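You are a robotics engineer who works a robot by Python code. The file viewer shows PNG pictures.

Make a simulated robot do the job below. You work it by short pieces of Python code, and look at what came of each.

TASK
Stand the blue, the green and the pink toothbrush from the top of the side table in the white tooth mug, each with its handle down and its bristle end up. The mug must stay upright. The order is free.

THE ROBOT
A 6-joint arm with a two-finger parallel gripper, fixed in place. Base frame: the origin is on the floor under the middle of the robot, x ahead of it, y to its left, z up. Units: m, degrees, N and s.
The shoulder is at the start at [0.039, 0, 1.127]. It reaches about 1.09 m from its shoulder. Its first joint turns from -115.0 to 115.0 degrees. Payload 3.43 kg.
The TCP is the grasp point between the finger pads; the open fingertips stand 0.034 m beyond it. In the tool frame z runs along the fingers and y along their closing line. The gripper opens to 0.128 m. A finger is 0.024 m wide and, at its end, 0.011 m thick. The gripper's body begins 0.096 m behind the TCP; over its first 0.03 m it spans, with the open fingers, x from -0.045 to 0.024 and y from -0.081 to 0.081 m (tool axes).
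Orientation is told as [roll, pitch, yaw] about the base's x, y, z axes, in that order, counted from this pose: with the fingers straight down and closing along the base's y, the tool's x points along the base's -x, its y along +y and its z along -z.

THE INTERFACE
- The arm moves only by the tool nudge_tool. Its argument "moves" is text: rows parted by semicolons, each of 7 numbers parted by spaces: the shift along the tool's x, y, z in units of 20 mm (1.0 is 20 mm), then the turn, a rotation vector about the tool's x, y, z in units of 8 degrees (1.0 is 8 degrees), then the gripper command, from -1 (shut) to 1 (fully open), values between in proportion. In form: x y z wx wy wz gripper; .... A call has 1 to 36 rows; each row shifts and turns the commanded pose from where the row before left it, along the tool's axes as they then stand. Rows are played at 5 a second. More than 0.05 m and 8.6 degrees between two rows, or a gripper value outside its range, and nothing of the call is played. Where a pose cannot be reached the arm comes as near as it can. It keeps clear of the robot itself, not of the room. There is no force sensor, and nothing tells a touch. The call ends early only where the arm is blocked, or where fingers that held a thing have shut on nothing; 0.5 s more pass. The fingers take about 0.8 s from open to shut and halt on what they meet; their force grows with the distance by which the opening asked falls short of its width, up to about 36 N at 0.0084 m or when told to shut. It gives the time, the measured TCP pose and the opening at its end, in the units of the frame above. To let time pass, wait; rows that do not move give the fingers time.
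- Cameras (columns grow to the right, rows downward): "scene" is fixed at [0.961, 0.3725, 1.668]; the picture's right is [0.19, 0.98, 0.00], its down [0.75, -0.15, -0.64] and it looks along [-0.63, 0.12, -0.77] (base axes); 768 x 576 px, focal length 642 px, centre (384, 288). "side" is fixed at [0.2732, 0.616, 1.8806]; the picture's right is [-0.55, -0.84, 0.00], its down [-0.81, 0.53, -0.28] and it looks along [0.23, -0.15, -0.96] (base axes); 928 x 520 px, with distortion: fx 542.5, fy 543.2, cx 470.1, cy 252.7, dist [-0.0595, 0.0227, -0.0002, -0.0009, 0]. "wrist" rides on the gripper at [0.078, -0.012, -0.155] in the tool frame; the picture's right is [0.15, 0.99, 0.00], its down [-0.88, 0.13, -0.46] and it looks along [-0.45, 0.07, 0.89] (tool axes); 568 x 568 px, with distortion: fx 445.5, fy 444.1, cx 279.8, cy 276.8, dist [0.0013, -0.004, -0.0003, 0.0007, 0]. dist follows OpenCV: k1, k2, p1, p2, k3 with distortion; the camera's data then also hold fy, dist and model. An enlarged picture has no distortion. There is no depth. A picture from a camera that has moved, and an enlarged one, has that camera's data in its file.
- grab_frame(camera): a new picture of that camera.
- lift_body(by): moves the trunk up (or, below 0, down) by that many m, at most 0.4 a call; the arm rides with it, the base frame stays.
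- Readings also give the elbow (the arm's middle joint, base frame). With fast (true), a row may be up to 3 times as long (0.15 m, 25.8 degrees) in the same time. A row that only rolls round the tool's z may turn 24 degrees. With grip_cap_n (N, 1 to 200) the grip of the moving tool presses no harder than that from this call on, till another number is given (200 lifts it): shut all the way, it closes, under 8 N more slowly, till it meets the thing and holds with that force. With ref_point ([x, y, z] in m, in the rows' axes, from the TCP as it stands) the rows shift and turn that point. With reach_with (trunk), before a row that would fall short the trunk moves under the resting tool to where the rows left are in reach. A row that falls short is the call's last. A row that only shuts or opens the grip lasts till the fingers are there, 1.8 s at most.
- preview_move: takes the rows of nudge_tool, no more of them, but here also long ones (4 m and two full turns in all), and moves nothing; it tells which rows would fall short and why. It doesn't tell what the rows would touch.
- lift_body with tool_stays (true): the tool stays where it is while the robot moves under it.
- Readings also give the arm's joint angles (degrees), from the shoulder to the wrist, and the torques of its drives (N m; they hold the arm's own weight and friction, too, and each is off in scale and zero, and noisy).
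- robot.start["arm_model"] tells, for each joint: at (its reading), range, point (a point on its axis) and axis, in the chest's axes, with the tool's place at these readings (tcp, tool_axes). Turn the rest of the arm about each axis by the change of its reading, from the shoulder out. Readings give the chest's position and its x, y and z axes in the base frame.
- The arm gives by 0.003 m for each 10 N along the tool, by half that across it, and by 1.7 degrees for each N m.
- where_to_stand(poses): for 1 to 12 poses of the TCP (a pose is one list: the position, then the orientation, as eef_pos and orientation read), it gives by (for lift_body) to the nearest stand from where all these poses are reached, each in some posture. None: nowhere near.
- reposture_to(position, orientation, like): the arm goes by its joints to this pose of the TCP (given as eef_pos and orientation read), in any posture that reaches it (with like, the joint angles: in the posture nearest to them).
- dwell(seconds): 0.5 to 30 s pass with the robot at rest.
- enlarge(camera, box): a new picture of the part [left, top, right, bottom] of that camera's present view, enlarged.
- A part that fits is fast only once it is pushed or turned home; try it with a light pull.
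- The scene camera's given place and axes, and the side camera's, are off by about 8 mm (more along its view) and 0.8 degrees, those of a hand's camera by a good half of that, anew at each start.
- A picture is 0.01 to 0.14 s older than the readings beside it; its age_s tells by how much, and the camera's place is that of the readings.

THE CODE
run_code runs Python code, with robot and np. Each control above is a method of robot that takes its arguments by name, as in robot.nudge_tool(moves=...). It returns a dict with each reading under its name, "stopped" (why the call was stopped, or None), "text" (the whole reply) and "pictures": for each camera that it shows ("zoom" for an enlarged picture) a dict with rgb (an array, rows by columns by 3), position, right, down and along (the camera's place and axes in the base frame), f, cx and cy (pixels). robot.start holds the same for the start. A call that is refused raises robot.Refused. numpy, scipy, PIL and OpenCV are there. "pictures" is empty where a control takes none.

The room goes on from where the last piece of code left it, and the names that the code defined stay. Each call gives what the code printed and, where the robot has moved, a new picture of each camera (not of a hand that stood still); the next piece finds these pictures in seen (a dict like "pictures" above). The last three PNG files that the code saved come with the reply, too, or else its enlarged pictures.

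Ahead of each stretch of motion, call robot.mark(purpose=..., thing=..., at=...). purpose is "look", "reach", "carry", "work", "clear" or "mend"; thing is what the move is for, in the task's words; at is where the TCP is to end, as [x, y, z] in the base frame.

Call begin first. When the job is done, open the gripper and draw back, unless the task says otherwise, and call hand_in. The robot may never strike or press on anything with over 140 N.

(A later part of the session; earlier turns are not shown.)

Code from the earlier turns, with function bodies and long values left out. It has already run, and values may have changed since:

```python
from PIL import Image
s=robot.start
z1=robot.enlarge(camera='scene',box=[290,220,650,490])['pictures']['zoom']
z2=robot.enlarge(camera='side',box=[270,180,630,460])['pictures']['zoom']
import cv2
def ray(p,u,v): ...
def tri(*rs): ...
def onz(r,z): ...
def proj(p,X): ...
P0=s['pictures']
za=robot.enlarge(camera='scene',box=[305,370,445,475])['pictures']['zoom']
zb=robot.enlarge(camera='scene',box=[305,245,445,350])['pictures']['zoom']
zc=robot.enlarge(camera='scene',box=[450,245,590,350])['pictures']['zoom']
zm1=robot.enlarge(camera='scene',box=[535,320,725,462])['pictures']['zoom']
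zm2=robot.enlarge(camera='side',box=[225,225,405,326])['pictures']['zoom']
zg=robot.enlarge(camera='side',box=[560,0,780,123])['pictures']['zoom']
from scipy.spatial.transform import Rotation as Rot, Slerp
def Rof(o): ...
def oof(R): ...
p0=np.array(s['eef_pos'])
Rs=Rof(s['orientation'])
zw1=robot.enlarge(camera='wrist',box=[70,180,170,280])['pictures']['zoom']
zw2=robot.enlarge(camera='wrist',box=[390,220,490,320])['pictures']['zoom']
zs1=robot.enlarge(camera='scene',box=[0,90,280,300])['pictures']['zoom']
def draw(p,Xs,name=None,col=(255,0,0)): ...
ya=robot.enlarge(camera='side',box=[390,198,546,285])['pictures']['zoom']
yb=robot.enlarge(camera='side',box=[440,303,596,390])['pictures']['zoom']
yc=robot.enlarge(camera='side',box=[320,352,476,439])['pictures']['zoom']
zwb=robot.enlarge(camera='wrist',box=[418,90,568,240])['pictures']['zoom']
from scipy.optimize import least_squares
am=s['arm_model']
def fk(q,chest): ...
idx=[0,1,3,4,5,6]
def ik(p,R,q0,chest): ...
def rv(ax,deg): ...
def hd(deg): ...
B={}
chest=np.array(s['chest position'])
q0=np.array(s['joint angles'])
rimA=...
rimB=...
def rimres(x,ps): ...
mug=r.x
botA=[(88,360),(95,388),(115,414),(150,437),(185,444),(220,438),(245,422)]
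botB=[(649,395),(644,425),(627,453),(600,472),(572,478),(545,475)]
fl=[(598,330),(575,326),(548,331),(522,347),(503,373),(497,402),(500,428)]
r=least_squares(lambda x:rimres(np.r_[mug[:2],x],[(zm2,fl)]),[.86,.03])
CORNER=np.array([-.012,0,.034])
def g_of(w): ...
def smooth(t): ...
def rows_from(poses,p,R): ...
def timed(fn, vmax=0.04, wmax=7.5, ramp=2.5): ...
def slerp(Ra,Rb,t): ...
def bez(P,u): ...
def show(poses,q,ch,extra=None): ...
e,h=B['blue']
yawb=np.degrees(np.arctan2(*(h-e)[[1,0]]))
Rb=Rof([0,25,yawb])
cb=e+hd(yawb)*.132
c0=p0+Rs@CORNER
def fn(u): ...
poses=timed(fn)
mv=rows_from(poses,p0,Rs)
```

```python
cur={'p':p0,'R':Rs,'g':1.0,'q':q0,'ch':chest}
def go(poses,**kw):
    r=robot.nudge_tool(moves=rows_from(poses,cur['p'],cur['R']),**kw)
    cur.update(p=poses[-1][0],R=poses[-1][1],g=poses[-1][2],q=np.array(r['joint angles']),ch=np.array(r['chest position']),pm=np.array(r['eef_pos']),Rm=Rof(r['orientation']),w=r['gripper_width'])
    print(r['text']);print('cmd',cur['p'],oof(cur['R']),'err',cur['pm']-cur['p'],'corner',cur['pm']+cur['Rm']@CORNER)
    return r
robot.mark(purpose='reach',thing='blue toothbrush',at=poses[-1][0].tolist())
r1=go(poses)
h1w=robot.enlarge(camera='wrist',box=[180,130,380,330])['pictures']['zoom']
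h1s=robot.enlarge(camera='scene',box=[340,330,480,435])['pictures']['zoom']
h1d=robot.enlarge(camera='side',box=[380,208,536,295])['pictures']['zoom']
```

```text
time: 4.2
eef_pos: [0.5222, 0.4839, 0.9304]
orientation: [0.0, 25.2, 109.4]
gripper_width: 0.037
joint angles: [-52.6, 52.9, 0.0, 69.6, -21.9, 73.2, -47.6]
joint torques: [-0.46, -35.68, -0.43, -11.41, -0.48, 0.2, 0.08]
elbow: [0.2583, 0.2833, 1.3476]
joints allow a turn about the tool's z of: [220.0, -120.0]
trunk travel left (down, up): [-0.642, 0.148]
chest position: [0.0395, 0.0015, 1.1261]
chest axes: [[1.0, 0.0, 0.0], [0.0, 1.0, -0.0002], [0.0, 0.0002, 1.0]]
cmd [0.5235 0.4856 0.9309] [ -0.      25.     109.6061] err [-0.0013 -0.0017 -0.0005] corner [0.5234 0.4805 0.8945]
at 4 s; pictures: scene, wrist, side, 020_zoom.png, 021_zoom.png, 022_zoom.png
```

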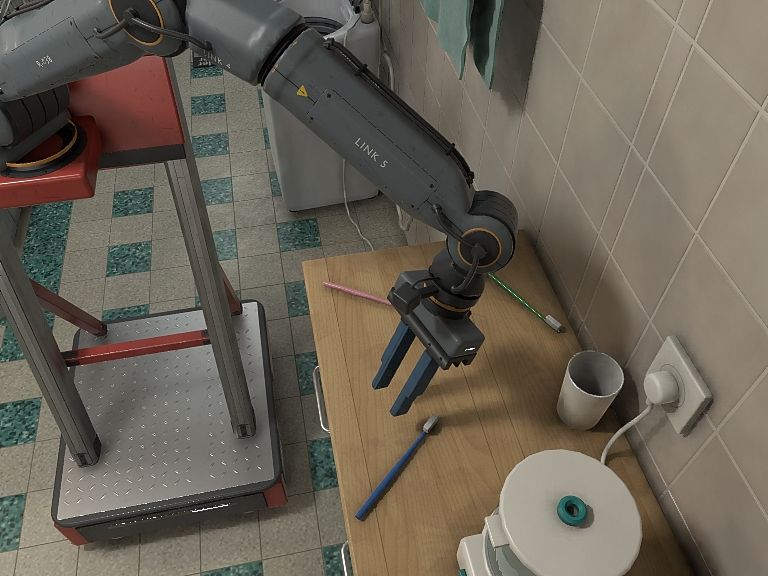

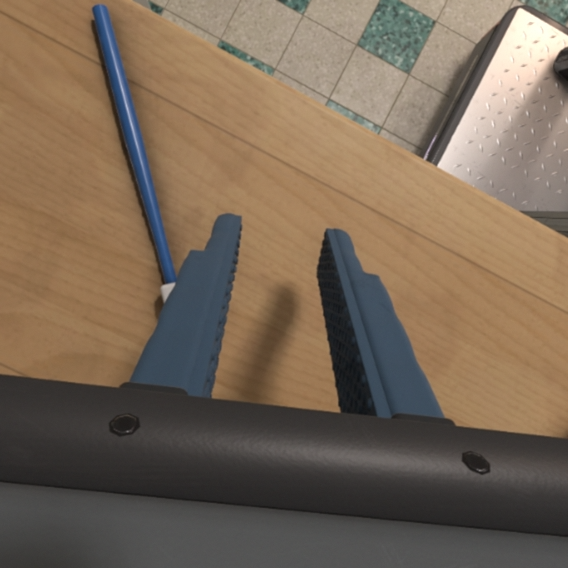

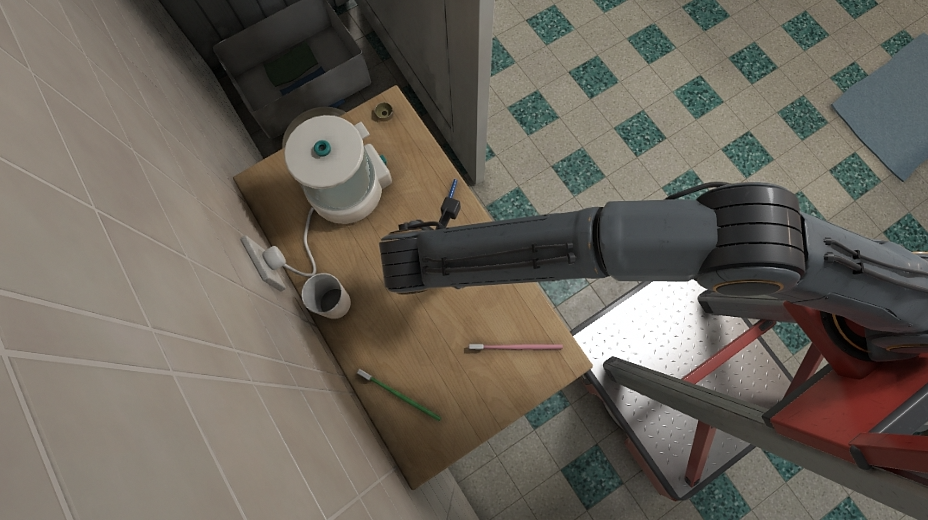

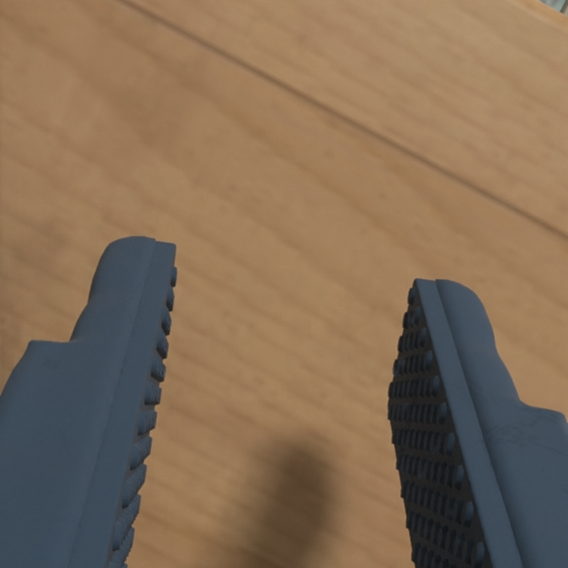

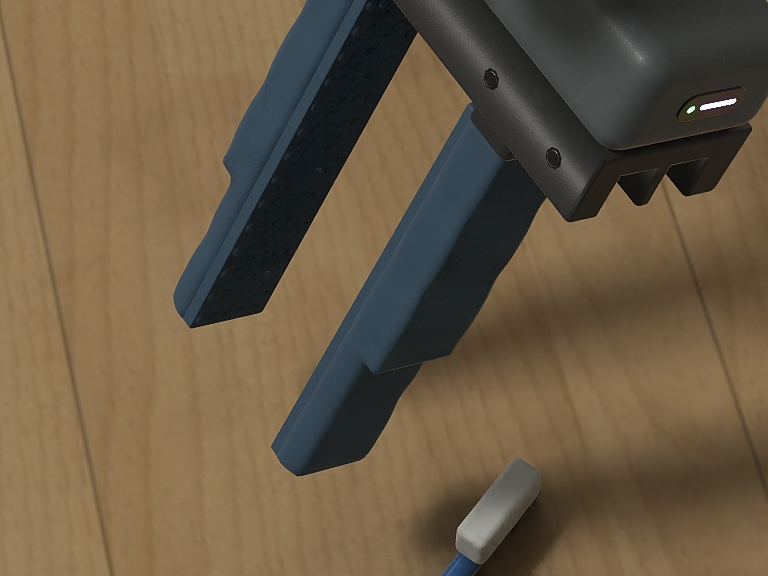

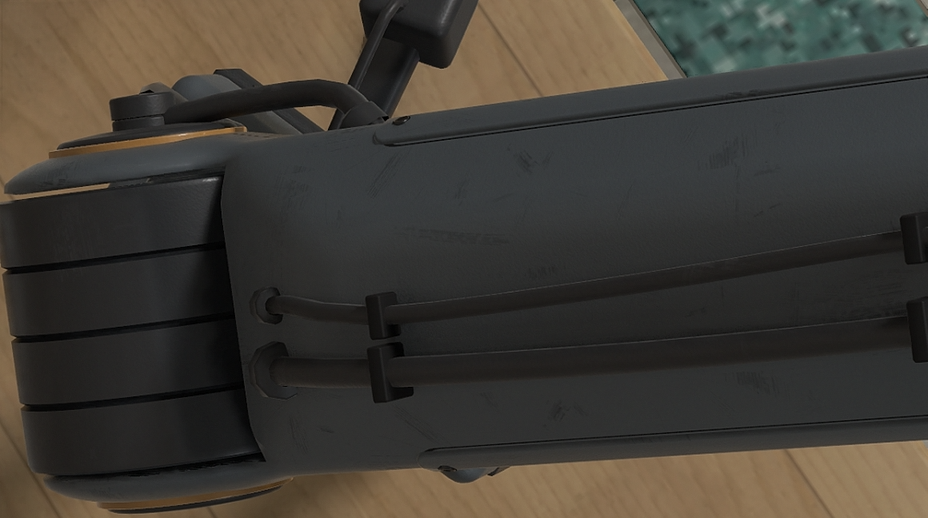

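```python
P1=dict(seen)
n1s=robot.enlarge(camera='scene',box=[320,405,480,525])['pictures']['zoom']
n1w=robot.enlarge(camera='wrist',box=[0,0,330,330])['pictures']['zoom']
n1d=robot.enlarge(camera='side',box=[380,150,536,237])['pictures']['zoom']
for c in('scene','side'):
    d=np.abs(P1[c]['rgb'].astype(int)-P0[c]['rgb']).max(2)
    for k,X in [('mug',mug[:3]),('pink',B['pink'][1]),('green',B['green'][1])]:
        u=proj(P0[c],X).astype(int);a=cv2.cvtColor(P0[c]['rgb'],cv2.COLOR_RGB2GRAY)[u[1]-24:u[1]+24,u[0]-24:u[0]+24].astype(np.float32);b=cv2.cvtColor(P1[c]['rgb'],cv2.COLOR_RGB2GRAY)[u[1]-24:u[1]+24,u[0]-24:u[0]+24].astype(np.float32)
        print(c,k,cv2.phaseCorrelate(a,b))
def tipsat(p,R,w): return [p+R@np.array([x,sg*w/2,0.034]) for sg in(-1,1) for x in(-.012,.012)]
for p in(h1w,h1s): print([proj(p,X).round(1).tolist() for X in tipsat(cur['pm'],cur['Rm'],cur['w'])])
print({a:b for a,b in n1w.items() if a!='rgb'})
print(robot.grab_frame(camera='wrist')['text'])
Image.fromarray(n1s['rgb']).save('a.png');Image.fromarray(n1w['rgb']).save('b.png');Image.fromarray(n1d['rgb']).save('c.png')
```

```text
scene mug ((-0.1287226669027426, -0.1200462986609594), 0.7732828470567862)
scene pink ((-13.838266735008169, 18.155407315055754), 0.030689492407772277)
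scene green ((-0.1939882512875286, 0.3563053809851162), 0.6764875220962696)
side mug ((0.24255685108729708, -0.3960647219654767), 0.8811448684169186)
side pink ((0.18452012635847126, 0.0395128176946038), 0.9066952181359133)
side green ((-0.20433926977550598, -0.10017630095859786), 0.8288600237833129)
[[167.6, 370.0], [183.6, 231.9], [388.9, 399.4], [416.8, 264.5]]
[[365.4, 421.7], [290.7, 441.0], [288.4, 310.2], [214.2, 327.2]]
{'position': array([0.5353, 0.4836, 1.1029]), 'right': array([-0.8894, -0.4531,  0.0613]), 'down': array([-0.4515,  0.8914,  0.0379]), 'along': array([-0.0718,  0.006 , -0.9974]), 'f': 763.2, 'cx': 481.3, 'cy': 476.3, 'age_s': 0.04}
taken
at 4 s; pictures: a.png, b.png, c.png
```

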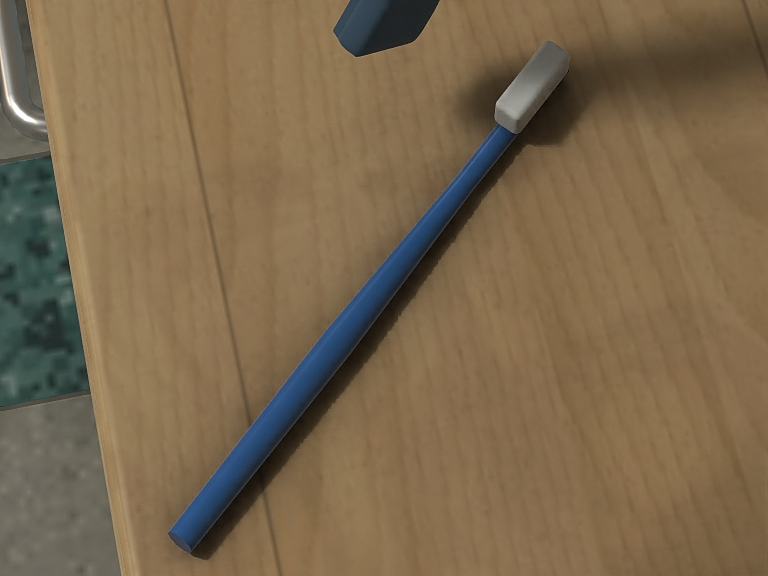

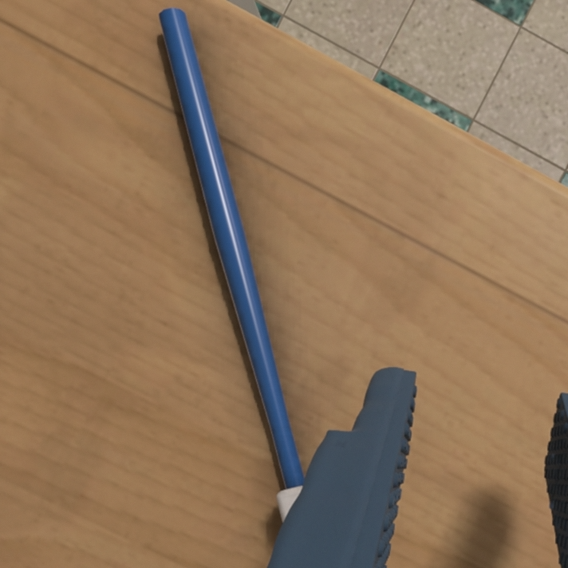

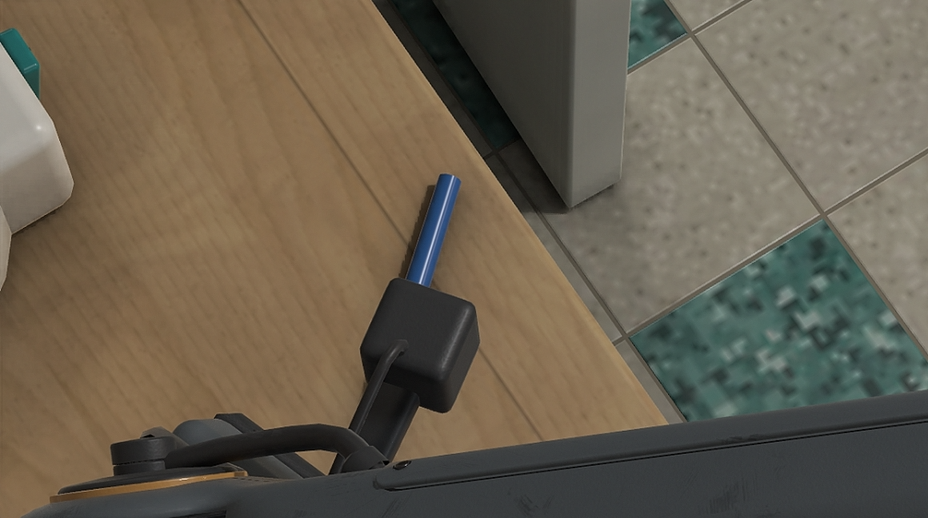

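```python
def projN(p,X):
    v=np.asarray(X,float)-p['position'];z=v@p['along'];x=v@p['right']/z;y=v@p['down']/z
    if 'dist' in p:
        k1,k2,p1,p2,k3=p['dist'];r=x*x+y*y;c=1+k1*r+k2*r*r+k3*r**3
        x,y=x*c+2*p1*x*y+p2*(r+2*x*x),y*c+p1*(r+2*y*y)+2*p2*x*y
    return np.stack([p['cx']+p['f']*x,p['cy']+p.get('fy',p['f'])*y],-1)
CAL={'scene':np.zeros(6),'side':np.zeros(6),'wrist':np.zeros(6)}
def cor(p,c,cal=None):
    x=(cal or CAL)[c];M=np.array([p['right'],p['down'],p['along']]).T
    M2=M@Rot.from_rotvec(x[3:]).as_matrix();q=dict(p)
    q.update(position=p['position']+M@x[:3],right=M2[:,0],down=M2[:,1],along=M2[:,2]);return q
def ortho(p,x0,x1,y0,y1,z,res):
    xs=np.arange(x0,x1,res);ys=np.arange(y0,y1,res);G=np.stack([*np.meshgrid(xs,ys),np.full((len(ys),len(xs)),z)],-1)
    uv=projN(p,G).astype(np.float32)
    return cv2.remap(p['rgb'],uv[...,0],uv[...,1],cv2.INTER_LINEAR),G
def match(pa,ca,pb,cb_,box,z,res,hw=24,sr=24,thr=.6,s1=1.2,s2=6):
    A,G=ortho(cor(pa,ca),*box,z,res);Bm,_=ortho(cor(pb,cb_),*box,z,res)
    def hp(I):
        g=np.log(cv2.cvtColor(I,cv2.COLOR_RGB2GRAY).astype(np.float32)+5);return cv2.GaussianBlur(g,(0,0),s1)-cv2.GaussianBlur(g,(0,0),s2)
    def ok(I):
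        I=I.astype(float)
        return (I[...,0]>I[...,2]*1.35+3)&(I[...,0]>I[...,1])&(I[...,1]>I[...,2]*1.1)&(I[...,0]>50) if z>.5 else (I.sum(2)>60)&(I[...,0]<I[...,2]*1.5)
    a,b=hp(A),hp(Bm);ma,mb=ok(A),ok(Bm);out=[]
    for i in range(hw+sr,a.shape[0]-hw-sr,hw):
        for j in range(hw+sr,a.shape[1]-hw-sr,hw):
            if ma[i-hw-6:i+hw+7,j-hw-6:j+hw+7].mean()<.999: continue
            r=cv2.matchTemplate(b[i-hw-sr:i+hw+sr+1,j-hw-sr:j+hw+sr+1],a[i-hw:i+hw+1,j-hw:j+hw+1],cv2.TM_CCOEFF_NORMED)
            _,m,_,(x,y)=cv2.minMaxLoc(r)
            if m<thr or min(x,y)==0 or max(x,y)==2*sr: continue
            if mb[i+y-sr-hw:i+y-sr+hw+1,j+x-sr-hw:j+x-sr+hw+1].mean()<.999: continue
            dx=x-sr+.5*(r[y,x-1]-r[y,x+1])/(r[y,x-1]-2*m+r[y,x+1]);dy=y-sr+.5*(r[y-1,x]-r[y+1,x])/(r[y-1,x]-2*m+r[y+1,x])
            X=G[i,j];out.append((X,m,dx*res,dy*res,projN(cor(pa,ca),X),projN(cor(pb,cb_),X+[dx*res,dy*res,0])))
    return out,A,Bm
def tipw(p,R,w,sg,sx): return p+R@np.array([sx*.0116,sg*(w/2+.0005),.034])
T0=(p0,Rs,.1278);T1=(cur['pm'].copy(),cur['Rm'].copy(),cur['w'])
KN=[(zw1,'wrist',tipw(*T0,-1,-1),(398,400)),(zw1,'wrist',tipw(*T0,-1,1),(398,121)),(zw2,'wrist',tipw(*T0,1,-1),(106,375)),(zw2,'wrist',tipw(*T0,1,1),(183,124)),
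(zg,'side',tipw(*T0,-1,-1),(406,201)),(zg,'side',tipw(*T0,-1,1),(447,246)),(zs1,'scene',tipw(*T0,1,-1),(415,550)),
(h1w,'wrist',tipw(*T1,-1,1),(176,245)),(h1w,'wrist',tipw(*T1,1,1),(415,279)),(h1w,'wrist',tipw(*T1,1,-1),(389,412)),
(h1s,'scene',tipw(*T1,1,1),(191,328)),(h1s,'scene',tipw(*T1,1,-1),(263,311)),(h1s,'scene',tipw(*T1,-1,1),(271,446))]
FREE=[[(za,'scene',(67,463)),(ya,'side',(637,53)),(zwb,'wrist',(42,340))],[(n1s,'scene',(180,543)),(n1d,'side',(450,176)),(n1w,'wrist',(172,14))],
[(zb,'scene',(103,209)),(yb,'side',(727,259))],[(zc,'scene',(158,113)),(yc,'side',(716,398))],[(za,'scene',(623,143)),(ya,'side',(338,416))],[(zb,'scene',(617,337)),(yb,'side',(214,258))],[(zc,'scene',(570,416)),(yc,'side',(267,133))]]
for nm,(pa,ca,pb,cb_,box,z,res) in {'ws':(P1['wrist'],'wrist',z1,'scene',(.36,.76,.37,.62),.855,.0005),'wd':(P1['wrist'],'wrist',z2,'side',(.36,.76,.37,.62),.855,.0005),'ww':(P1['wrist'],'wrist',zwb,'wrist',(.36,.76,.37,.62),.855,.0005),'wa':(P1['wrist'],'wrist',za,'scene',(.36,.76,.37,.62),.855,.0005),'wy':(P1['wrist'],'wrist',ya,'side',(.36,.76,.37,.62),.855,.0005)}.items():
    o,A,Bm=match(pa,ca,pb,cb_,box,z,res,sr=36)
    print(nm,len(o));
    for t in o[:14]: print('  ',t[0][:2],'%.2f %.4f %.4f'%t[1:4])
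Image.fromarray(np.vstack([A,Bm])).save('a.png')
fo=[ortho(p,-.3,1.3,-.6,.6,0,.003)[0] for p in(P0['scene'],P0['side'],P0['wrist'],P1['wrist'])]
Image.fromarray(np.vstack([np.hstack(fo[:2]),np.hstack(fo[2:])])).save('b.png')
```

```text
ws 80
   [0.402 0.412] 0.94 -0.0028 -0.0093
   [0.414 0.412] 0.94 -0.0028 -0.0092
   [0.426 0.412] 0.96 -0.0028 -0.0090
   [0.438 0.412] 0.94 -0.0028 -0.0088
   [0.45  0.412] 0.94 -0.0028 -0.0087
   [0.462 0.412] 0.95 -0.0027 -0.0086
   [0.474 0.412] 0.95 -0.0026 -0.0084
   [0.486 0.412] 0.91 -0.0025 -0.0083
   [0.498 0.412] 0.92 -0.0026 -0.0081
   [0.51  0.412] 0.92 -0.0026 -0.0080
   [0.522 0.412] 0.91 -0.0024 -0.0078
   [0.534 0.412] 0.66 -0.0141 -0.0066
   [0.582 0.412] 0.86 -0.0018 -0.0071
   [0.594 0.412] 0.95 -0.0023 -0.0069
wd 95
   [0.402 0.412] 0.94 -0.0017 -0.0066
   [0.414 0.412] 0.96 -0.0016 -0.0066
   [0.426 0.412] 0.96 -0.0017 -0.0065
   [0.438 0.412] 0.96 -0.0017 -0.0065
   [0.45  0.412] 0.95 -0.0016 -0.0065
   [0.462 0.412] 0.95 -0.0017 -0.0064
   [0.474 0.412] 0.94 -0.0017 -0.0064
   [0.486 0.412] 0.93 -0.0016 -0.0063
   [0.498 0.412] 0.92 -0.0016 -0.0063
   [0.51  0.412] 0.91 -0.0016 -0.0063
   [0.522 0.412] 0.90 -0.0018 -0.0062
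   [0.546 0.412] 0.62 -0.0166 -0.0047
   [0.57  0.412] 0.60 0.0114 -0.0075
   [0.582 0.412] 0.90 -0.0018 -0.0060
ww 37
   [0.474 0.412] 0.66 0.0177 -0.0023
   [0.486 0.412] 0.96 0.0068 -0.0011
   [0.498 0.412] 0.95 0.0069 -0.0010
   [0.51  0.412] 0.95 0.0070 -0.0010
   [0.522 0.412] 0.94 0.0070 -0.0010
   [0.534 0.412] 0.77 0.0069 -0.0009
   [0.546 0.412] 0.64 -0.0058 0.0005
   [0.582 0.412] 0.88 0.0070 -0.0007
   [0.594 0.412] 0.93 0.0071 -0.0007
   [0.606 0.412] 0.95 0.0073 -0.0007
   [0.618 0.412] 0.96 0.0073 -0.0006
   [0.474 0.424] 0.85 0.0129 -0.0012
   [0.486 0.424] 0.99 0.0068 -0.0010
   [0.498 0.424] 0.99 0.0069 -0.0010
wa 30
   [0.45  0.412] 0.64 0.0097 -0.0095
   [0.462 0.412] 0.95 -0.0022 -0.0084
   [0.474 0.412] 0.94 -0.0023 -0.0083
   [0.486 0.412] 0.95 -0.0024 -0.0081
   [0.498 0.412] 0.94 -0.0023 -0.0080
   [0.51  0.412] 0.92 -0.0023 -0.0078
   [0.522 0.412] 0.92 -0.0023 -0.0077
   [0.534 0.412] 0.67 -0.0132 -0.0065
   [0.582 0.412] 0.89 -0.0017 -0.0070
   [0.594 0.412] 0.62 -0.0094 -0.0060
   [0.45  0.424] 0.68 0.0114 -0.0085
   [0.462 0.424] 0.89 -0.0010 -0.0084
   [0.474 0.424] 0.96 -0.0024 -0.0082
   [0.486 0.424] 0.99 -0.0025 -0.0080
wy 62
   [0.426 0.412] 0.61 0.0159 -0.0078
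   [0.438 0.412] 0.94 -0.0018 -0.0066
   [0.45  0.412] 0.98 -0.0021 -0.0065
   [0.462 0.412] 0.97 -0.0021 -0.0065
   [0.474 0.412] 0.97 -0.0021 -0.0065
   [0.486 0.412] 0.96 -0.0021 -0.0064
   [0.498 0.412] 0.95 -0.0021 -0.0064
   [0.51  0.412] 0.94 -0.0022 -0.0064
   [0.522 0.412] 0.93 -0.0022 -0.0064
   [0.534 0.412] 0.77 -0.0026 -0.0063
   [0.546 0.412] 0.63 -0.0153 -0.0049
   [0.582 0.412] 0.92 -0.0023 -0.0061
   [0.594 0.412] 0.94 -0.0025 -0.0061
   [0.438 0.424] 0.87 0.0056 -0.0066
at 4 s; pictures: a.png, b.png
```

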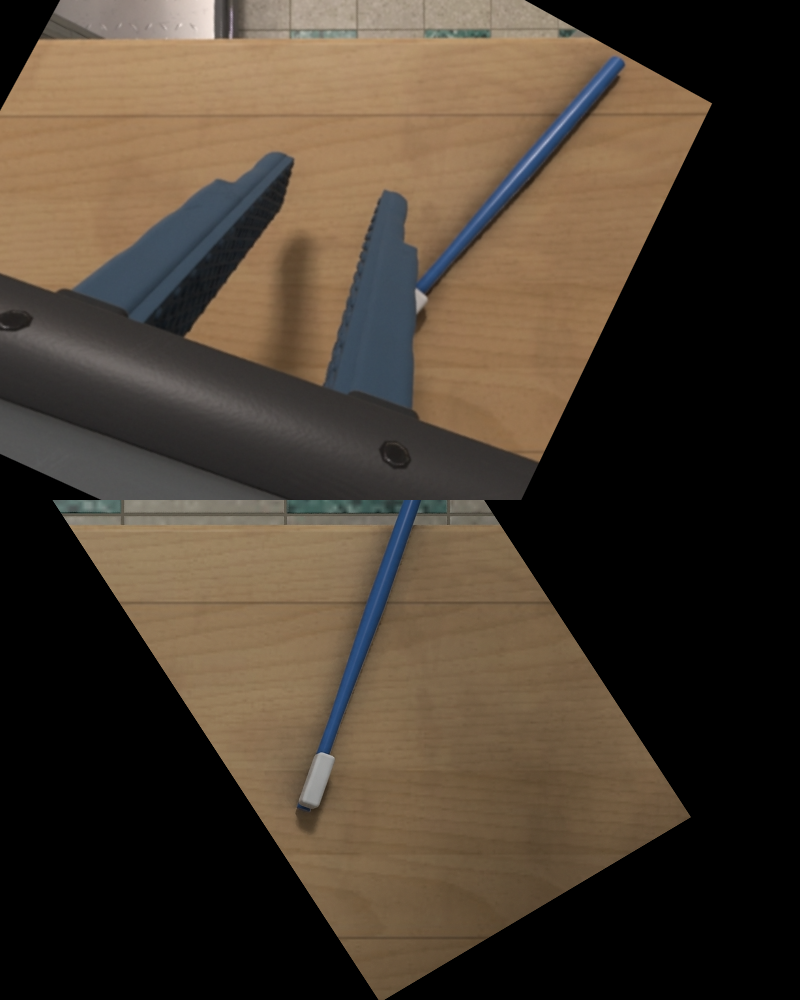

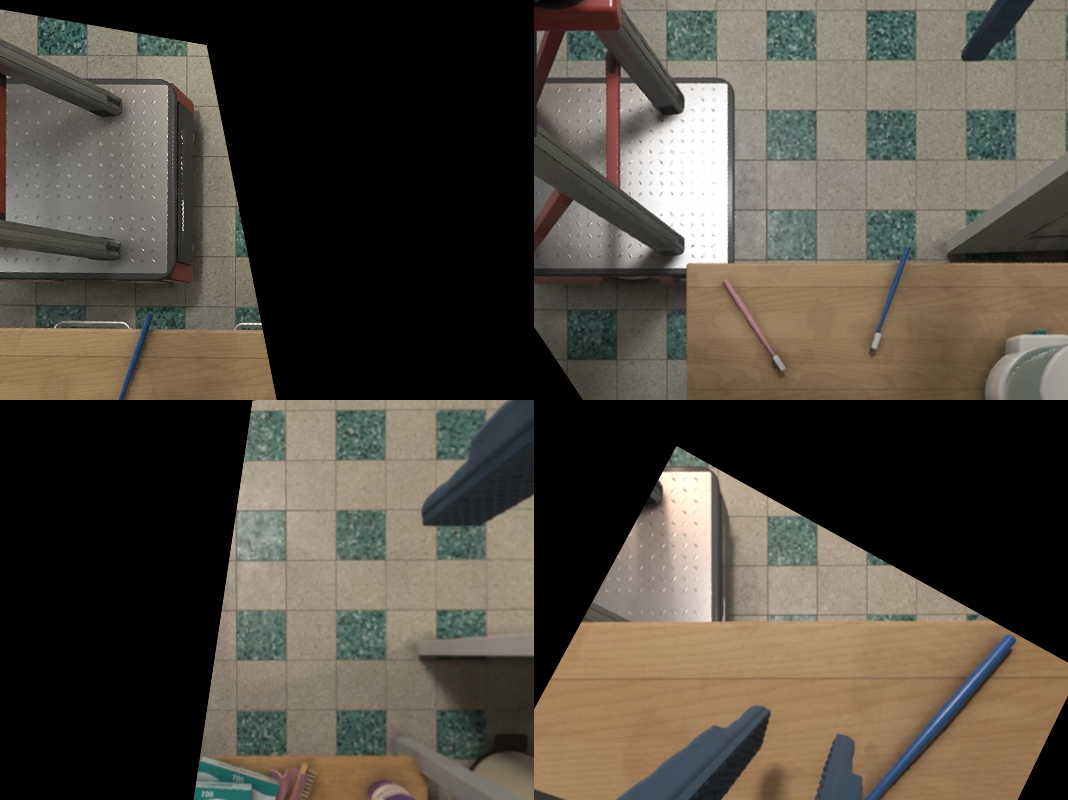

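```python
def rayN(p,U):
    U=np.asarray(U,float).reshape(-1,2);fx=p['f'];fy=p.get('fy',fx)
    if 'dist' in p:
        K=np.array([[fx,0,p['cx']],[0,fy,p['cy']],[0,0,1.]]);xy=cv2.undistortPoints(U[:,None],K,np.array(p['dist'],float))[:,0]
    else: xy=(U-[p['cx'],p['cy']])/[fx,fy]
    return xy[:,:1]*p['right']+xy[:,1:]*p['down']+p['along']
def onzN(p,U,z):
    d=rayN(p,U);return p['position']+d*((z-p['position'][2])/d[:,2:])
ZT=.855;PL=[]
def addm(pa,ca,pb,cb_,box,table=True,res=.0005,sr=36,thr=.85,sig=.0006,hw=24):
    o,_,_=match(pa,ca,pb,cb_,box,ZT if table else 0,res,sr=sr,thr=thr,hw=hw)
    if len(o)<2: print('few',len(o));return
    D=np.array([t[2:4] for t in o]);k=np.linalg.norm(D-np.median(D,0),axis=1)<(.004 if table else .012)
    print(ca,cb_,k.sum(),np.median(D,0))
    PL.append((pa,ca,pb,cb_,np.array([t[4] for t in o])[k],np.array([t[5] for t in o])[k],table,sig*max(1,np.sqrt(k.sum()/12))))
bx=(.36,.76,.37,.62)
for pb,c in((z1,'scene'),(z2,'side'),(P0['wrist'],'wrist')): addm(P1['wrist'],'wrist',pb,c,bx)
addm(z1,'scene',z2,'side',(.2,.75,.37,.8),thr=.75,sig=.0003)
addm(P0['wrist'],'wrist',z2,'side',(.3,.75,.37,.62),thr=.75)
addm(P0['wrist'],'wrist',P0['side'],'side',(.3,1.5,-.7,.5),False,.003,12,.7,.003,20)
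addm(P1['wrist'],'wrist',P0['side'],'side',(.2,1.1,-.5,.2),False,.003,12,.7,.003,14)
addm(P0['scene'],'scene',P0['side'],'side',(-.5,.7,-.7,.7),False,.003,12,.6,.003,14)
def ba():
    def un(x): return {'scene':x[:6],'side':x[6:12],'wrist':x[12:18]},x[18]
    def f(x,v=False):
        cal,zt=un(x);r=[]
        for c,k in(('scene',1),('side',1),('wrist',.55)): r+=list(cal[c]/(k*np.array([.005,.005,.008,.008,.008,.008])))
        for p,c,X,u in KN:
            q=cor(p,c,cal);e=(projN(q,X)-u)/q['f']*((X-q['position'])@q['along']);r+=list(e/(.0003 if c=='wrist' else .0007))
            if v: print(c,(e*1000).round(1),end=';')
        for ob in FREE:
            X,e=tri(*[ray(cor(p,c,cal),*u) for p,c,u in ob])
            for p,c,u in ob:
                q=cor(p,c,cal);r+=list((projN(q,X)-u)/q['f']*((X-q['position'])@q['along'])/.0008)
            if v: print('\n',X,np.round(e,4),end='')
        for pa,ca,pb,cb_,Ua,Ub,tb,sig in PL:
            z=zt if tb else 0;e=(onzN(cor(pa,ca,cal),Ua,z)-onzN(cor(pb,cb_,cal),Ub,z))[:,:2];r+=list(e.ravel()/sig)
            if v: print('\n',ca,cb_,tb,e.mean(0),e.std(0),end='')
        return np.array(r)
    r=least_squares(f,np.r_[CAL['scene'],CAL['side'],CAL['wrist'],ZT],x_scale=.005,loss='soft_l1');f(r.x,True)
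    print('\n',un(r.x),'sd zt',np.sqrt(np.linalg.inv(r.jac.T@r.jac)[18,18]));return un(r.x)
CAL,ZT=ba()
```

```text
wrist scene 73 [-0.0029 -0.0082]
wrist side 87 [-0.0018 -0.0064]
wrist wrist 55 [ 0.0065 -0.0015]
scene side 733 [0.002  0.0016]
wrist side 166 [-0.0088 -0.0049]
wrist side 99 [-0.0113 -0.0002]
wrist side 40 [-0.0027 -0.0159]
scene side 8 [-0.0082  0.0118]
wrist [ 0.2 -0.5];wrist [0.5 0.2];wrist [-0.2  0.4];wrist [0.  0.7];side [-0.4 -1.3];side [-0.7 -0.8];scene [-0.4  0.1];wrist [ 0.2 -0.3];wrist [-0.2 -0.2];wrist [-0.5 -1. ];scene [-0.3 -0.9];scene [-0.3 -0.8];scene [-0.5 -1.2];
 [0.5717 0.364  0.8641] [0.0005 0.0009 0.0005]
 [0.6663 0.4017 0.8632] [0.0006 0.0004 0.0004]
 [0.2732 0.4144 0.8619] [0.0005 0.0005]
 [0.2863 0.6755 0.8626] [0.0001 0.0001]
 [0.5168 0.5161 0.8727] [0.0001 0.0001]
 [0.3604 0.5512 0.8743] [0.0003 0.0003]
 [0.4291 0.7507 0.8742] [0.0005 0.0005]
 wrist scene True [0.     0.0001] [0.0002 0.0001]
 wrist side True [-0. -0.] [0.0001 0.0002]
 wrist wrist True [ 0.0001 -0.0001] [0.0004 0.0001]
 scene side True [-0. -0.] [0.0001 0.0001]
 wrist side True [-0.  0.] [0.0002 0.0001]
 wrist side False [-0.0001 -0.0008] [0.0012 0.0009]
 wrist side False [0.0001 0.0009] [0.0023 0.0008]
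 scene side False [-0.0013  0.0003] [0.0044 0.0005]
 ({'scene': array([0.0005, 0.0069, 0.0031, 0.0068, 0.0065, 0.0014]), 'side': array([-0.0044, -0.0015, -0.0026, -0.0013, -0.0006, -0.0043]), 'wrist': array([-0.0002, -0.0001, -0.0019,  0.006 ,  0.0052, -0.0053])}, np.float64(0.8585781829954339)) sd zt 0.0005365141925752036
at 4 s; pictures: none, as the robot has not moved
```

```python
eb=onz(ray(cor(n1w,'wrist'),172,14),.8633);nb=onz(ray(cor(n1w,'wrist'),292,480),.8633)
hb=onz(ray(cor(n1s,'scene'),532,80),.874)
yawb=np.degrees(np.arctan2(*(nb-eb)[[1,0]]));print(eb,nb,hb,yawb,np.linalg.norm(nb-eb),np.degrees(np.arctan2(*(hb-eb)[[1,0]])),np.linalg.norm((hb-eb)[:2]))
def rebase(): cur['p']=cur['pm'].copy();cur['R']=cur['Rm'].copy()
rebase()
Rb=Rof([0,25,yawb]);cb=eb+hd(yawb)*.131;cb[2]=.8625
Ra=cur['R'];c0=cur['p']+Ra@CORNER
def fn(u):
    R=slerp(Ra,Rb,smooth(u/.75));c=c0+(cb-c0)*smooth(u/.78);c[2]=c0[2]+(cb[2]-c0[2])*u**3
    return c-R@CORNER,R,cur['g']
poses=timed(fn,vmax=.018,ramp=2);show(poses,cur['q'],cur['ch'])
robot.mark(purpose='reach',thing='blue toothbrush',at=poses[-1][0].tolist())
r2=go(poses)
def zoomat(cam,X,w):
    p=robot.grab_frame(camera=cam)['pictures'][cam] if cam=='wrist' else P0[cam]
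    H,W=p['rgb'].shape[:2];u=projN(cor(p,cam),X);h=w*H/W
    l=int(np.clip(u[0]-w/2,0,W-w));t=int(np.clip(u[1]-h/2,0,H-h))
    return robot.enlarge(camera=cam,box=[l,t,int(l+w),int(t+h)])['pictures']['zoom']
h2w=zoomat('wrist',cb,200);h2s=zoomat('scene',cb,128)
T2=(cur['pm'].copy(),cur['Rm'].copy(),cur['w'])
for p,c in((h2w,'wrist'),(h2s,'scene')): print([(sg,sx,projN(cor(p,c),tipw(*T2,sg,sx)).round(1).tolist()) for sg in(-1,1) for sx in(-1,1)])
```

```text
[0.6658 0.4016 0.8633] [0.57   0.5113 0.8633] [0.5598 0.5229 0.874 ] 131.11352148570353 0.14567196195391757 131.1508496041613 0.16110948395780866
[0.527 0.482 0.894] [  0.  25. 111.] -0.44 [-52.  53.  70. -22.  73. -49.]  
[0.539 0.486 0.894] [  0.  25. 116.] -0.44 [-52.  53.  69. -24.  71. -53.]  
[0.554 0.491 0.892] [  0.  25. 122.] -0.44 [-52.  54.  68. -25.  69. -59.]  
[0.569 0.497 0.889] [  0.  25. 128.] -0.44 [-52.  54.  68. -27.  67. -64.]  
[0.58  0.5   0.879] [  0.  25. 131.] -0.44 [-51.  55.  67. -27.  65. -67.]  
[0.58  0.5   0.867] [  0.  25. 131.] -0.44 [-51.  56.  67. -28.  64. -66.]  
[0.58  0.5   0.862] [  0.  25. 131.] -0.44 [-51.  57.  67. -28.  64. -66.]  
time: 6.3
eef_pos: [0.5777, 0.5036, 0.8985]
orientation: [-0.2, 25.0, 131.0]
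gripper_width: 0.037
joint angles: [-51.2, 56.8, 0.0, 66.3, -27.5, 64.2, -66.0]
joint torques: [-0.51, -37.42, -0.82, -11.61, -0.49, 0.09, 0.01]
elbow: [0.2716, 0.2953, 1.3237]
joints allow a turn about the tool's z of: [230.0, -100.0]
trunk travel left (down, up): [-0.642, 0.148]
chest position: [0.0395, 0.0015, 1.1261]
chest axes: [[1.0, 0.0, -0.0001], [0.0, 1.0, -0.0002], [0.0001, 0.0002, 1.0]]
cmd [0.5773 0.5029 0.8984] [  0.      25.     131.1135] err [0.0004 0.0007 0.0001] corner [0.5801 0.501  0.8626]
[(-1, -1, [168.5, 267.4]), (-1, 1, [184.1, 136.1]), (1, -1, [392.4, 298.6]), (1, 1, [419.2, 170.6])]
[(-1, -1, [460.2, 340.7]), (-1, 1, [407.9, 390.9]), (1, -1, [323.1, 246.7]), (1, 1, [268.7, 293.9])]
at 6 s; pictures: scene, wrist, side, 030_zoom.png, 031_zoom.png
```

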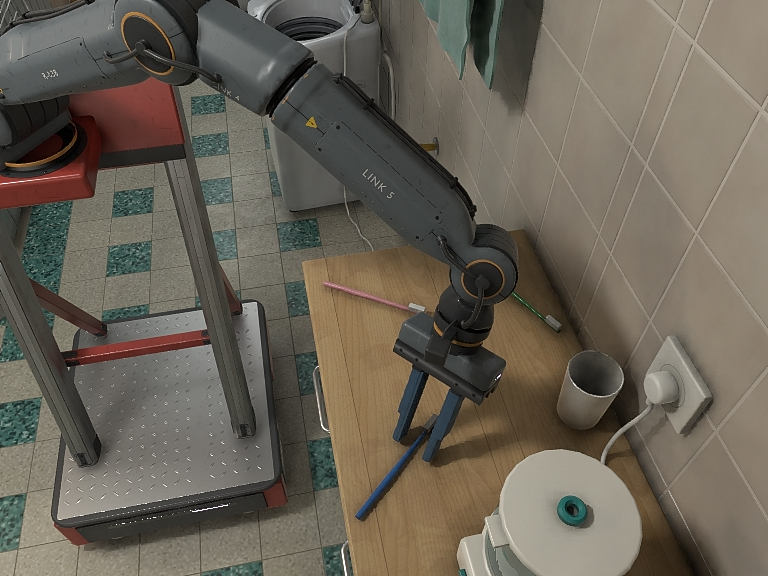

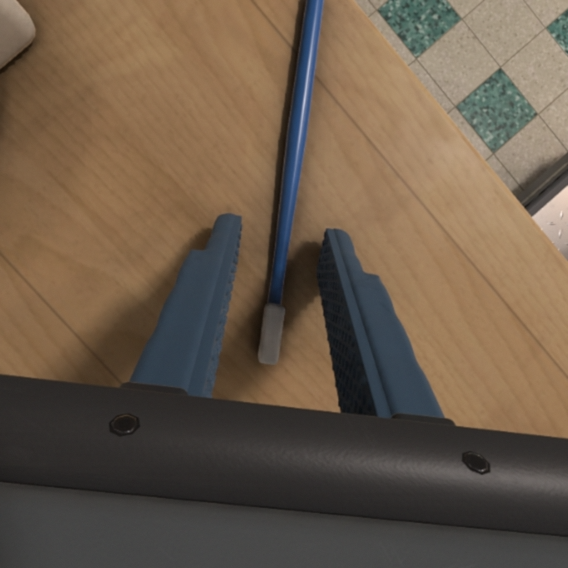

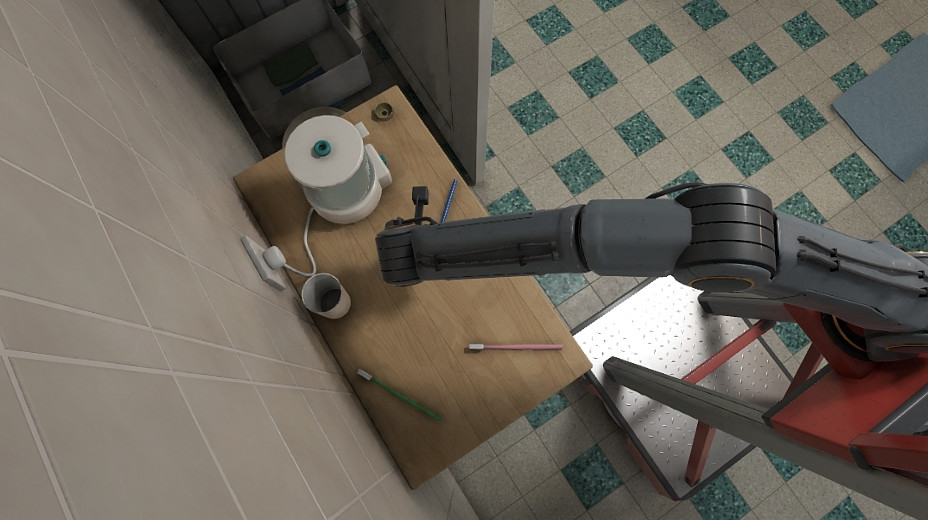

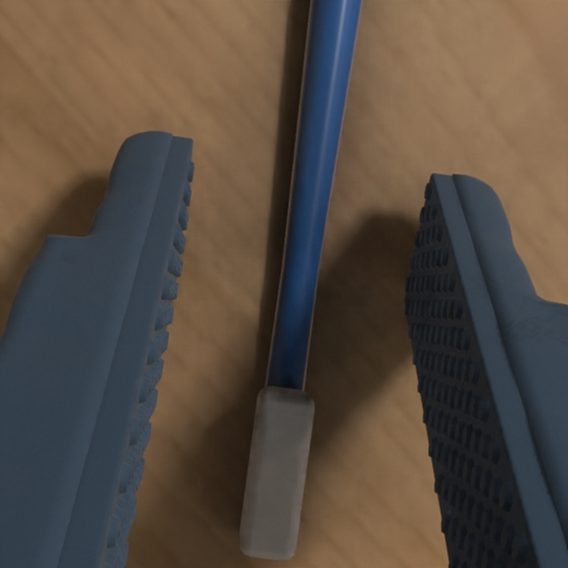

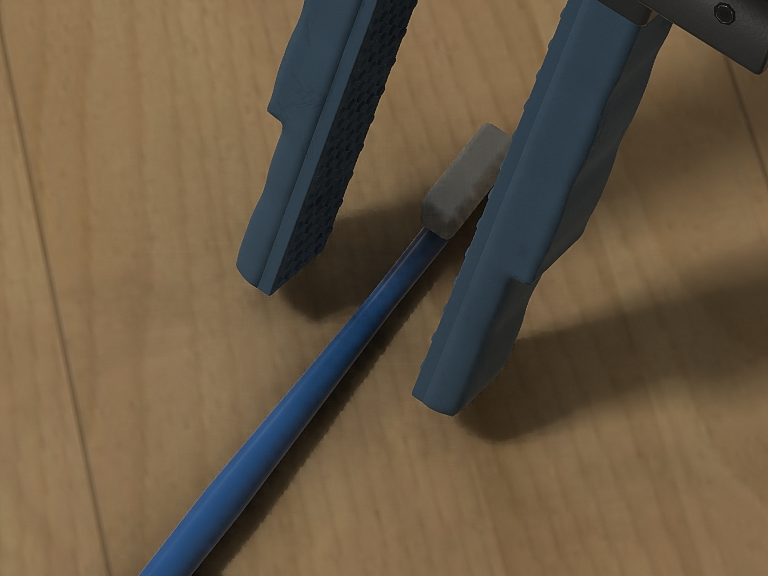

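```python
P2=dict(seen)
for T,p in((T0,P0['wrist']),(T1,P1['wrist']),(T1,h1w),(T2,P2['wrist']),(T2,h2w)):
    print(T[1].T@(p['position']-T[0]),T[1].T@p['along'],T[1].T@p['right'],p['f'],p['cx'],p['cy'])
bx=(.40,.76,.37,.64)
addm(P2['wrist'],'wrist',z1,'scene',bx);addm(P2['wrist'],'wrist',P1['wrist'],'wrist',bx)
KN+=[(h2s,'scene',tipw(*T2,1,1),(269,296)),(h2s,'scene',tipw(*T2,1,-1),(323,250)),(h2s,'scene',tipw(*T2,-1,1),(412,394))]
print(tri(ray(cor(h2w,'wrist'),431,174),ray(cor(h2s,'scene'),269,296)),tipw(*T2,1,1))
print(tri(ray(cor(h2w,'wrist'),405,308),ray(cor(h2s,'scene'),323,250)),tipw(*T2,1,-1))
print(tri(ray(cor(h2w,'wrist'),192,139),ray(cor(h2s,'scene'),412,394)),tipw(*T2,-1,1))
CAL,ZT=ba()
def line2(pa,ua,ub,pb,va,vb):
    o,d1=ray(pb,*va);_,d2=ray(pb,*vb);n=np.cross(d1,d2);out=[]
    for u in(ua,ub):
        a,d=ray(pa,*u);out.append(a+d*((o-a)@n)/(d@n))
    return out
print(line2(cor(h2w,'wrist'),(336,0),(287,380),cor(h2s,'scene'),(165,574),(432,238)))
```

```text
[ 0.079  -0.0124 -0.1553] [-0.4529  0.0649  0.8892] [0.1473 0.9891 0.0028] 445.5 279.8 276.8
[ 0.0776 -0.0123 -0.1541] [-0.4514  0.0657  0.8899] [0.1455 0.9894 0.0007] 445.5 279.8 276.8
[ 0.0776 -0.0123 -0.1541] [-0.4514  0.0657  0.8899] [0.1455 0.9894 0.0007] 1261.3 283.6 416.8
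[ 0.0779 -0.0107 -0.1555] [-0.4508  0.0664  0.8902] [0.1463 0.9892 0.0004] 445.5 279.8 276.8
[ 0.0779 -0.0107 -0.1555] [-0.4508  0.0664  0.8902] [0.1463 0.9892 0.0004] 1260.8 300.5 311.7
wrist scene 34 [0.0015 0.0012]
wrist wrist 47 [0.0012 0.0013]
(array([0.5786, 0.4718, 0.8706]), [0.0010022210094372637, 0.0010022210094373031]) [0.5798 0.4724 0.8725]
(array([0.5632, 0.4881, 0.857 ]), [0.0010214293084764789, 0.0010214293084764917]) [0.566  0.4883 0.8627]
(array([0.6078, 0.4975, 0.8703]), [0.0009823506770779466, 0.0009823506770780853]) [0.6084 0.4974 0.8726]
wrist [0.  0.4];wrist [0.3 1.1];wrist [-0.1  0.9];wrist [0.1 1.1];side [-0.  -2.9];side [-0.1 -2.3];scene [-0.9  0.9];wrist [0.1 0.4];wrist [-0.2  0.4];wrist [-0.4 -0.3];scene [ 0.3 -0.5];scene [ 0.3 -0.4];scene [ 0.3 -0.7];scene [0.8 0.1];scene [ 0.9 -0.3];scene [ 0.2 -0.1];
 [0.5713 0.3637 0.8656] [0.0004 0.0008 0.0005]
 [0.6654 0.4009 0.8645] [0.0005 0.0005 0.0004]
 [0.2746 0.415  0.8633] [0.0005 0.0005]
 [0.2887 0.6746 0.864 ] [0.0001 0.0001]
 [0.5172 0.5153 0.8742] [0.0002 0.0002]
 [0.3619 0.5507 0.8757] [0.0003 0.0003]
 [0.4309 0.7489 0.8757] [0.0005 0.0005]
 wrist scene True [0.0003 0.0002] [0.0003 0.0003]
 wrist side True [0.0001 0.0001] [0.0003 0.0003]
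 wrist wrist True [0.0002 0.0001] [0.0006 0.0003]
 scene side True [-0.0001 -0.    ] [0.0002 0.0001]
 wrist side True [0.0001 0.0001] [0.0004 0.0002]
 wrist side False [-0.0001  0.    ] [0.0013 0.001 ]
 wrist side False [ 0.0002 -0.0003] [0.0024 0.0008]
 scene side False [-0.0023  0.0008] [0.0045 0.0004]
 wrist scene True [-0.0005 -0.0004] [0.0002 0.0002]
 wrist wrist True [-0.0006 -0.0006] [0.0002 0.0001]
 ({'scene': array([-0.002 ,  0.006 ,  0.0066,  0.0057,  0.0092,  0.0042]), 'side': array([-0.005 , -0.0032,  0.0019, -0.0021,  0.0003, -0.0008]), 'wrist': array([-0.0001, -0.0008, -0.0015,  0.0061,  0.0045, -0.0014])}, np.float64(0.8600406200956292)) sd zt 0.0004441542075172754
[array([0.6108, 0.4614, 0.8583]), array([0.5672, 0.5104, 0.8555])]
at 6 s; pictures: none, as the robot has not moved
```

```python
def Mof(p):
    U,_,V=np.linalg.svd(np.array([p['right'],p['down'],p['along']]).T);return U@V
TS=[T0,T1,T2];WP=[P0['wrist'],P1['wrist'],P2['wrist']]
mp=np.mean([T[1].T@(p['position']-T[0]) for T,p in zip(TS,WP)],0)
mR=Rot.from_matrix([T[1].T@Mof(p) for T,p in zip(TS,WP)]).mean().as_matrix()
def avgT(T,p):
    R=slerp(T[1],Mof(p)@mR.T,.5);return ((T[0]+p['position']-R@mp)/2,R,T[2])
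TA=[avgT(T,p) for T,p in zip(TS,WP)]
def Tof(i,cal=None):
    d=(cal or CAL).get(i,np.zeros(6));return TA[i][0]+d[:3],Rot.from_rotvec(d[3:]).as_matrix()@TA[i][1],TA[i][2]
def cor(p,c,cal=None):
    x=(cal or CAL)[c];M=np.array([p['right'],p['down'],p['along']]).T;pos=p['position']
    if c=='wrist':
        dd=[np.linalg.norm(w['position']-pos) for w in WP];i=int(np.argmin(dd))
        if dd[i]<2e-4: t,R,_=Tof(i,cal);pos=t+R@mp;M=R@mR
    M2=M@Rot.from_rotvec(x[3:]).as_matrix();q=dict(p)
    q.update(position=pos+M@x[:3],right=M2[:,0],down=M2[:,1],along=M2[:,2]);return q
def addpose(wp):
    T=(cur['pm'].copy(),cur['Rm'].copy(),cur['w']);TS.append(T);WP.append(wp);TA.append(avgT(T,wp));return len(TS)-1
KN=[(zw1,'wrist',(0,-1,-1),(398,400)),(zw1,'wrist',(0,-1,1),(398,121)),(zw2,'wrist',(0,1,-1),(106,375)),(zw2,'wrist',(0,1,1),(183,124)),
(zg,'side',(0,-1,-1),(406,201)),(zg,'side',(0,-1,1),(447,246)),(zs1,'scene',(0,1,-1),(415,550)),
(h1w,'wrist',(1,-1,1),(176,245)),(h1w,'wrist',(1,1,1),(415,279)),(h1w,'wrist',(1,1,-1),(389,412)),
(h1s,'scene',(1,1,1),(191,328)),(h1s,'scene',(1,1,-1),(263,311)),(h1s,'scene',(1,-1,1),(271,446)),
(h2s,'scene',(2,1,1),(269,296)),(h2s,'scene',(2,1,-1),(323,250)),(h2s,'scene',(2,-1,1),(412,394))]
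def ba(verbose=True):
    n=len(TS)
    def un(x):
        d={'scene':x[:6],'side':x[6:12],'wrist':x[12:18]};d.update({i:x[19+6*i:25+6*i] for i in range(n)});return d,x[18]
    def f(x,v=False):
        cal,zt=un(x);r=[]
        for c,k in(('scene',1),('side',1),('wrist',.55)): r+=list(cal[c]/(k*np.array([.005,.005,.008,.008,.008,.008])))
        for i in range(n): r+=list(cal[i]/np.array([.0005]*3+[.0013]*3))
        for p,c,(i,sg,sx),u in KN:
            X=tipw(*Tof(i,cal),sg,sx)
            q=cor(p,c,cal);e=(projN(q,X)-u)/q['f']*((X-q['position'])@q['along']);r+=list(e/(.0003 if c=='wrist' else .0004))
            if v: print(c,(e*1000).round(1),end=';')
        for ob in FREE:
            X,e=tri(*[ray(cor(p,c,cal),*u) for p,c,u in ob])
            for p,c,u in ob:
                q=cor(p,c,cal);r+=list((projN(q,X)-u)/q['f']*((X-q['position'])@q['along'])/.0008)
            if v: print('\n',X,np.round(e,4),end='')
        for pa,ca,pb,cb_,Ua,Ub,tb,sig in PL:
            z=zt if tb else 0;e=(onzN(cor(pa,ca,cal),Ua,z)-onzN(cor(pb,cb_,cal),Ub,z))[:,:2];r+=list(e.ravel()/sig*(2 if tb else 1))
            if v: print('\n',ca,cb_,tb,e.mean(0),e.std(0),end='')
        return np.array(r)
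    r=least_squares(f,np.r_[CAL['scene'],CAL['side'],CAL['wrist'],ZT,np.ravel([CAL.get(i,np.zeros(6)) for i in range(n)])],x_scale=.005,loss='soft_l1');f(r.x,verbose)
    C=np.linalg.inv(r.jac.T@r.jac);k=19+6*(n-1)+2
    print('\n',un(r.x),'sd zt',np.sqrt(C[18,18]),'sd rel',np.sqrt(C[18,18]+C[k,k]-2*C[18,k]));return un(r.x)
CAL,ZT=ba()
t,R,_=Tof(2);print('corner',t+R@CORNER,ZT)
print(line2(cor(h2w,'wrist'),(336,0),(287,380),cor(n1w,'wrist'),(172,14),(292,480)))
```

```text
wrist [-0.2 -0.7];wrist [0.1 0.1];wrist [-0.5 -0. ];wrist [-0.2  0.2];side [-0.3 -0.4];side [-0.5  0.1];scene [-0.2  0.1];wrist [ 0.2 -0. ];wrist [-0.4  0. ];wrist [-0.7 -0.9];scene [-0.2 -0.3];scene [-0.2 -0.1];scene [-0.4 -0.6];scene [ 0.1 -0.4];scene [ 0.2 -0.7];scene [-0.7 -0.6];
 [0.5717 0.3638 0.8652] [0.0005 0.0009 0.0005]
 [0.6663 0.4014 0.8644] [0.0006 0.0005 0.0003]
 [0.2735 0.4143 0.863 ] [0.0005 0.0005]
 [0.2868 0.675  0.8638] [0.0001 0.0001]
 [0.5169 0.5158 0.8738] [0.0001 0.0001]
 [0.3608 0.5509 0.8754] [0.0003 0.0003]
 [0.4294 0.7502 0.8754] [0.0005 0.0005]
 wrist scene True [0. 0.] [0.0001 0.    ]
 wrist side True [ 0. -0.] [0.0001 0.0001]
 wrist wrist True [ 0. -0.] [0.0004 0.    ]
 scene side True [-0. -0.] [0.0001 0.0001]
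 wrist side True [ 0. -0.] [0.0002 0.0001]
 wrist side False [0.0004 0.    ] [0.0012 0.0009]
 wrist side False [-0.0004  0.0002] [0.0023 0.0007]
 scene side False [-0.0024  0.0003] [0.0043 0.0004]
 wrist scene True [0. 0.] [0.0001 0.0001]
 wrist wrist True [ 0. -0.] [0.0002 0.    ]
 ({'scene': array([-0.0001,  0.0068,  0.0032,  0.0071,  0.007 ,  0.0016]), 'side': array([-0.0038, -0.0023, -0.0025, -0.0015, -0.001 , -0.0037]), 'wrist': array([-0.0006, -0.0005, -0.0025,  0.0044,  0.005 , -0.0043]), 0: array([-0.0004,  0.0001, -0.0006, -0.0004, -0.0005,  0.0002]), 1: array([-0.0001, -0.0003,  0.0001, -0.0013,  0.0001,  0.0008]), 2: array([ 0.0005,  0.0001,  0.0002, -0.0002,  0.0002, -0.0001])}, np.float64(0.8597164003848436)) sd zt 0.0005061216009380269 sd rel 0.0003950936938177671
corner [0.58   0.5009 0.863 ] 0.8597164003848436
[array([0.6112, 0.4639, 0.865 ]), array([0.5692, 0.5114, 0.8672])]
at 6 s; pictures: none, as the robot has not moved
```

```python
pt=cur['p']+[0,0,-.0022]
robot.mark(purpose='reach',thing='blue toothbrush',at=pt.tolist())
r3=go([(pt,cur['R'],g_of(.025)),(pt,cur['R'],-1)],grip_cap_n=22)
h3w=zoomat('wrist',cb,300);h3s=zoomat('scene',cb,160)
```

```text
time: 7.9
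eef_pos: [0.5787, 0.5023, 0.8964]
orientation: [0.0, 25.1, 131.0]
gripper_width: 0.0097
joint angles: [-51.2, 57.2, 0.0, 66.2, -27.6, 64.1, -65.9]
joint torques: [-0.3, -36.4, -1.07, -11.23, -0.36, 0.2, -0.05]
elbow: [0.2722, 0.2913, 1.3202]
joints allow a turn about the tool's z of: [230.0, -100.0]
trunk travel left (down, up): [-0.642, 0.148]
chest position: [0.0395, 0.0015, 1.1261]
chest axes: [[1.0, 0.0, 0.0], [0.0, 1.0, -0.0001], [0.0, 0.0001, 1.0]]
cmd [0.5773 0.5029 0.8962] [  0.      25.     131.1135] err [ 0.0014 -0.0006  0.0002] corner [0.581  0.4996 0.8605]
at 8 s; pictures: scene, wrist, side, 035_zoom.png, 036_zoom.png
```

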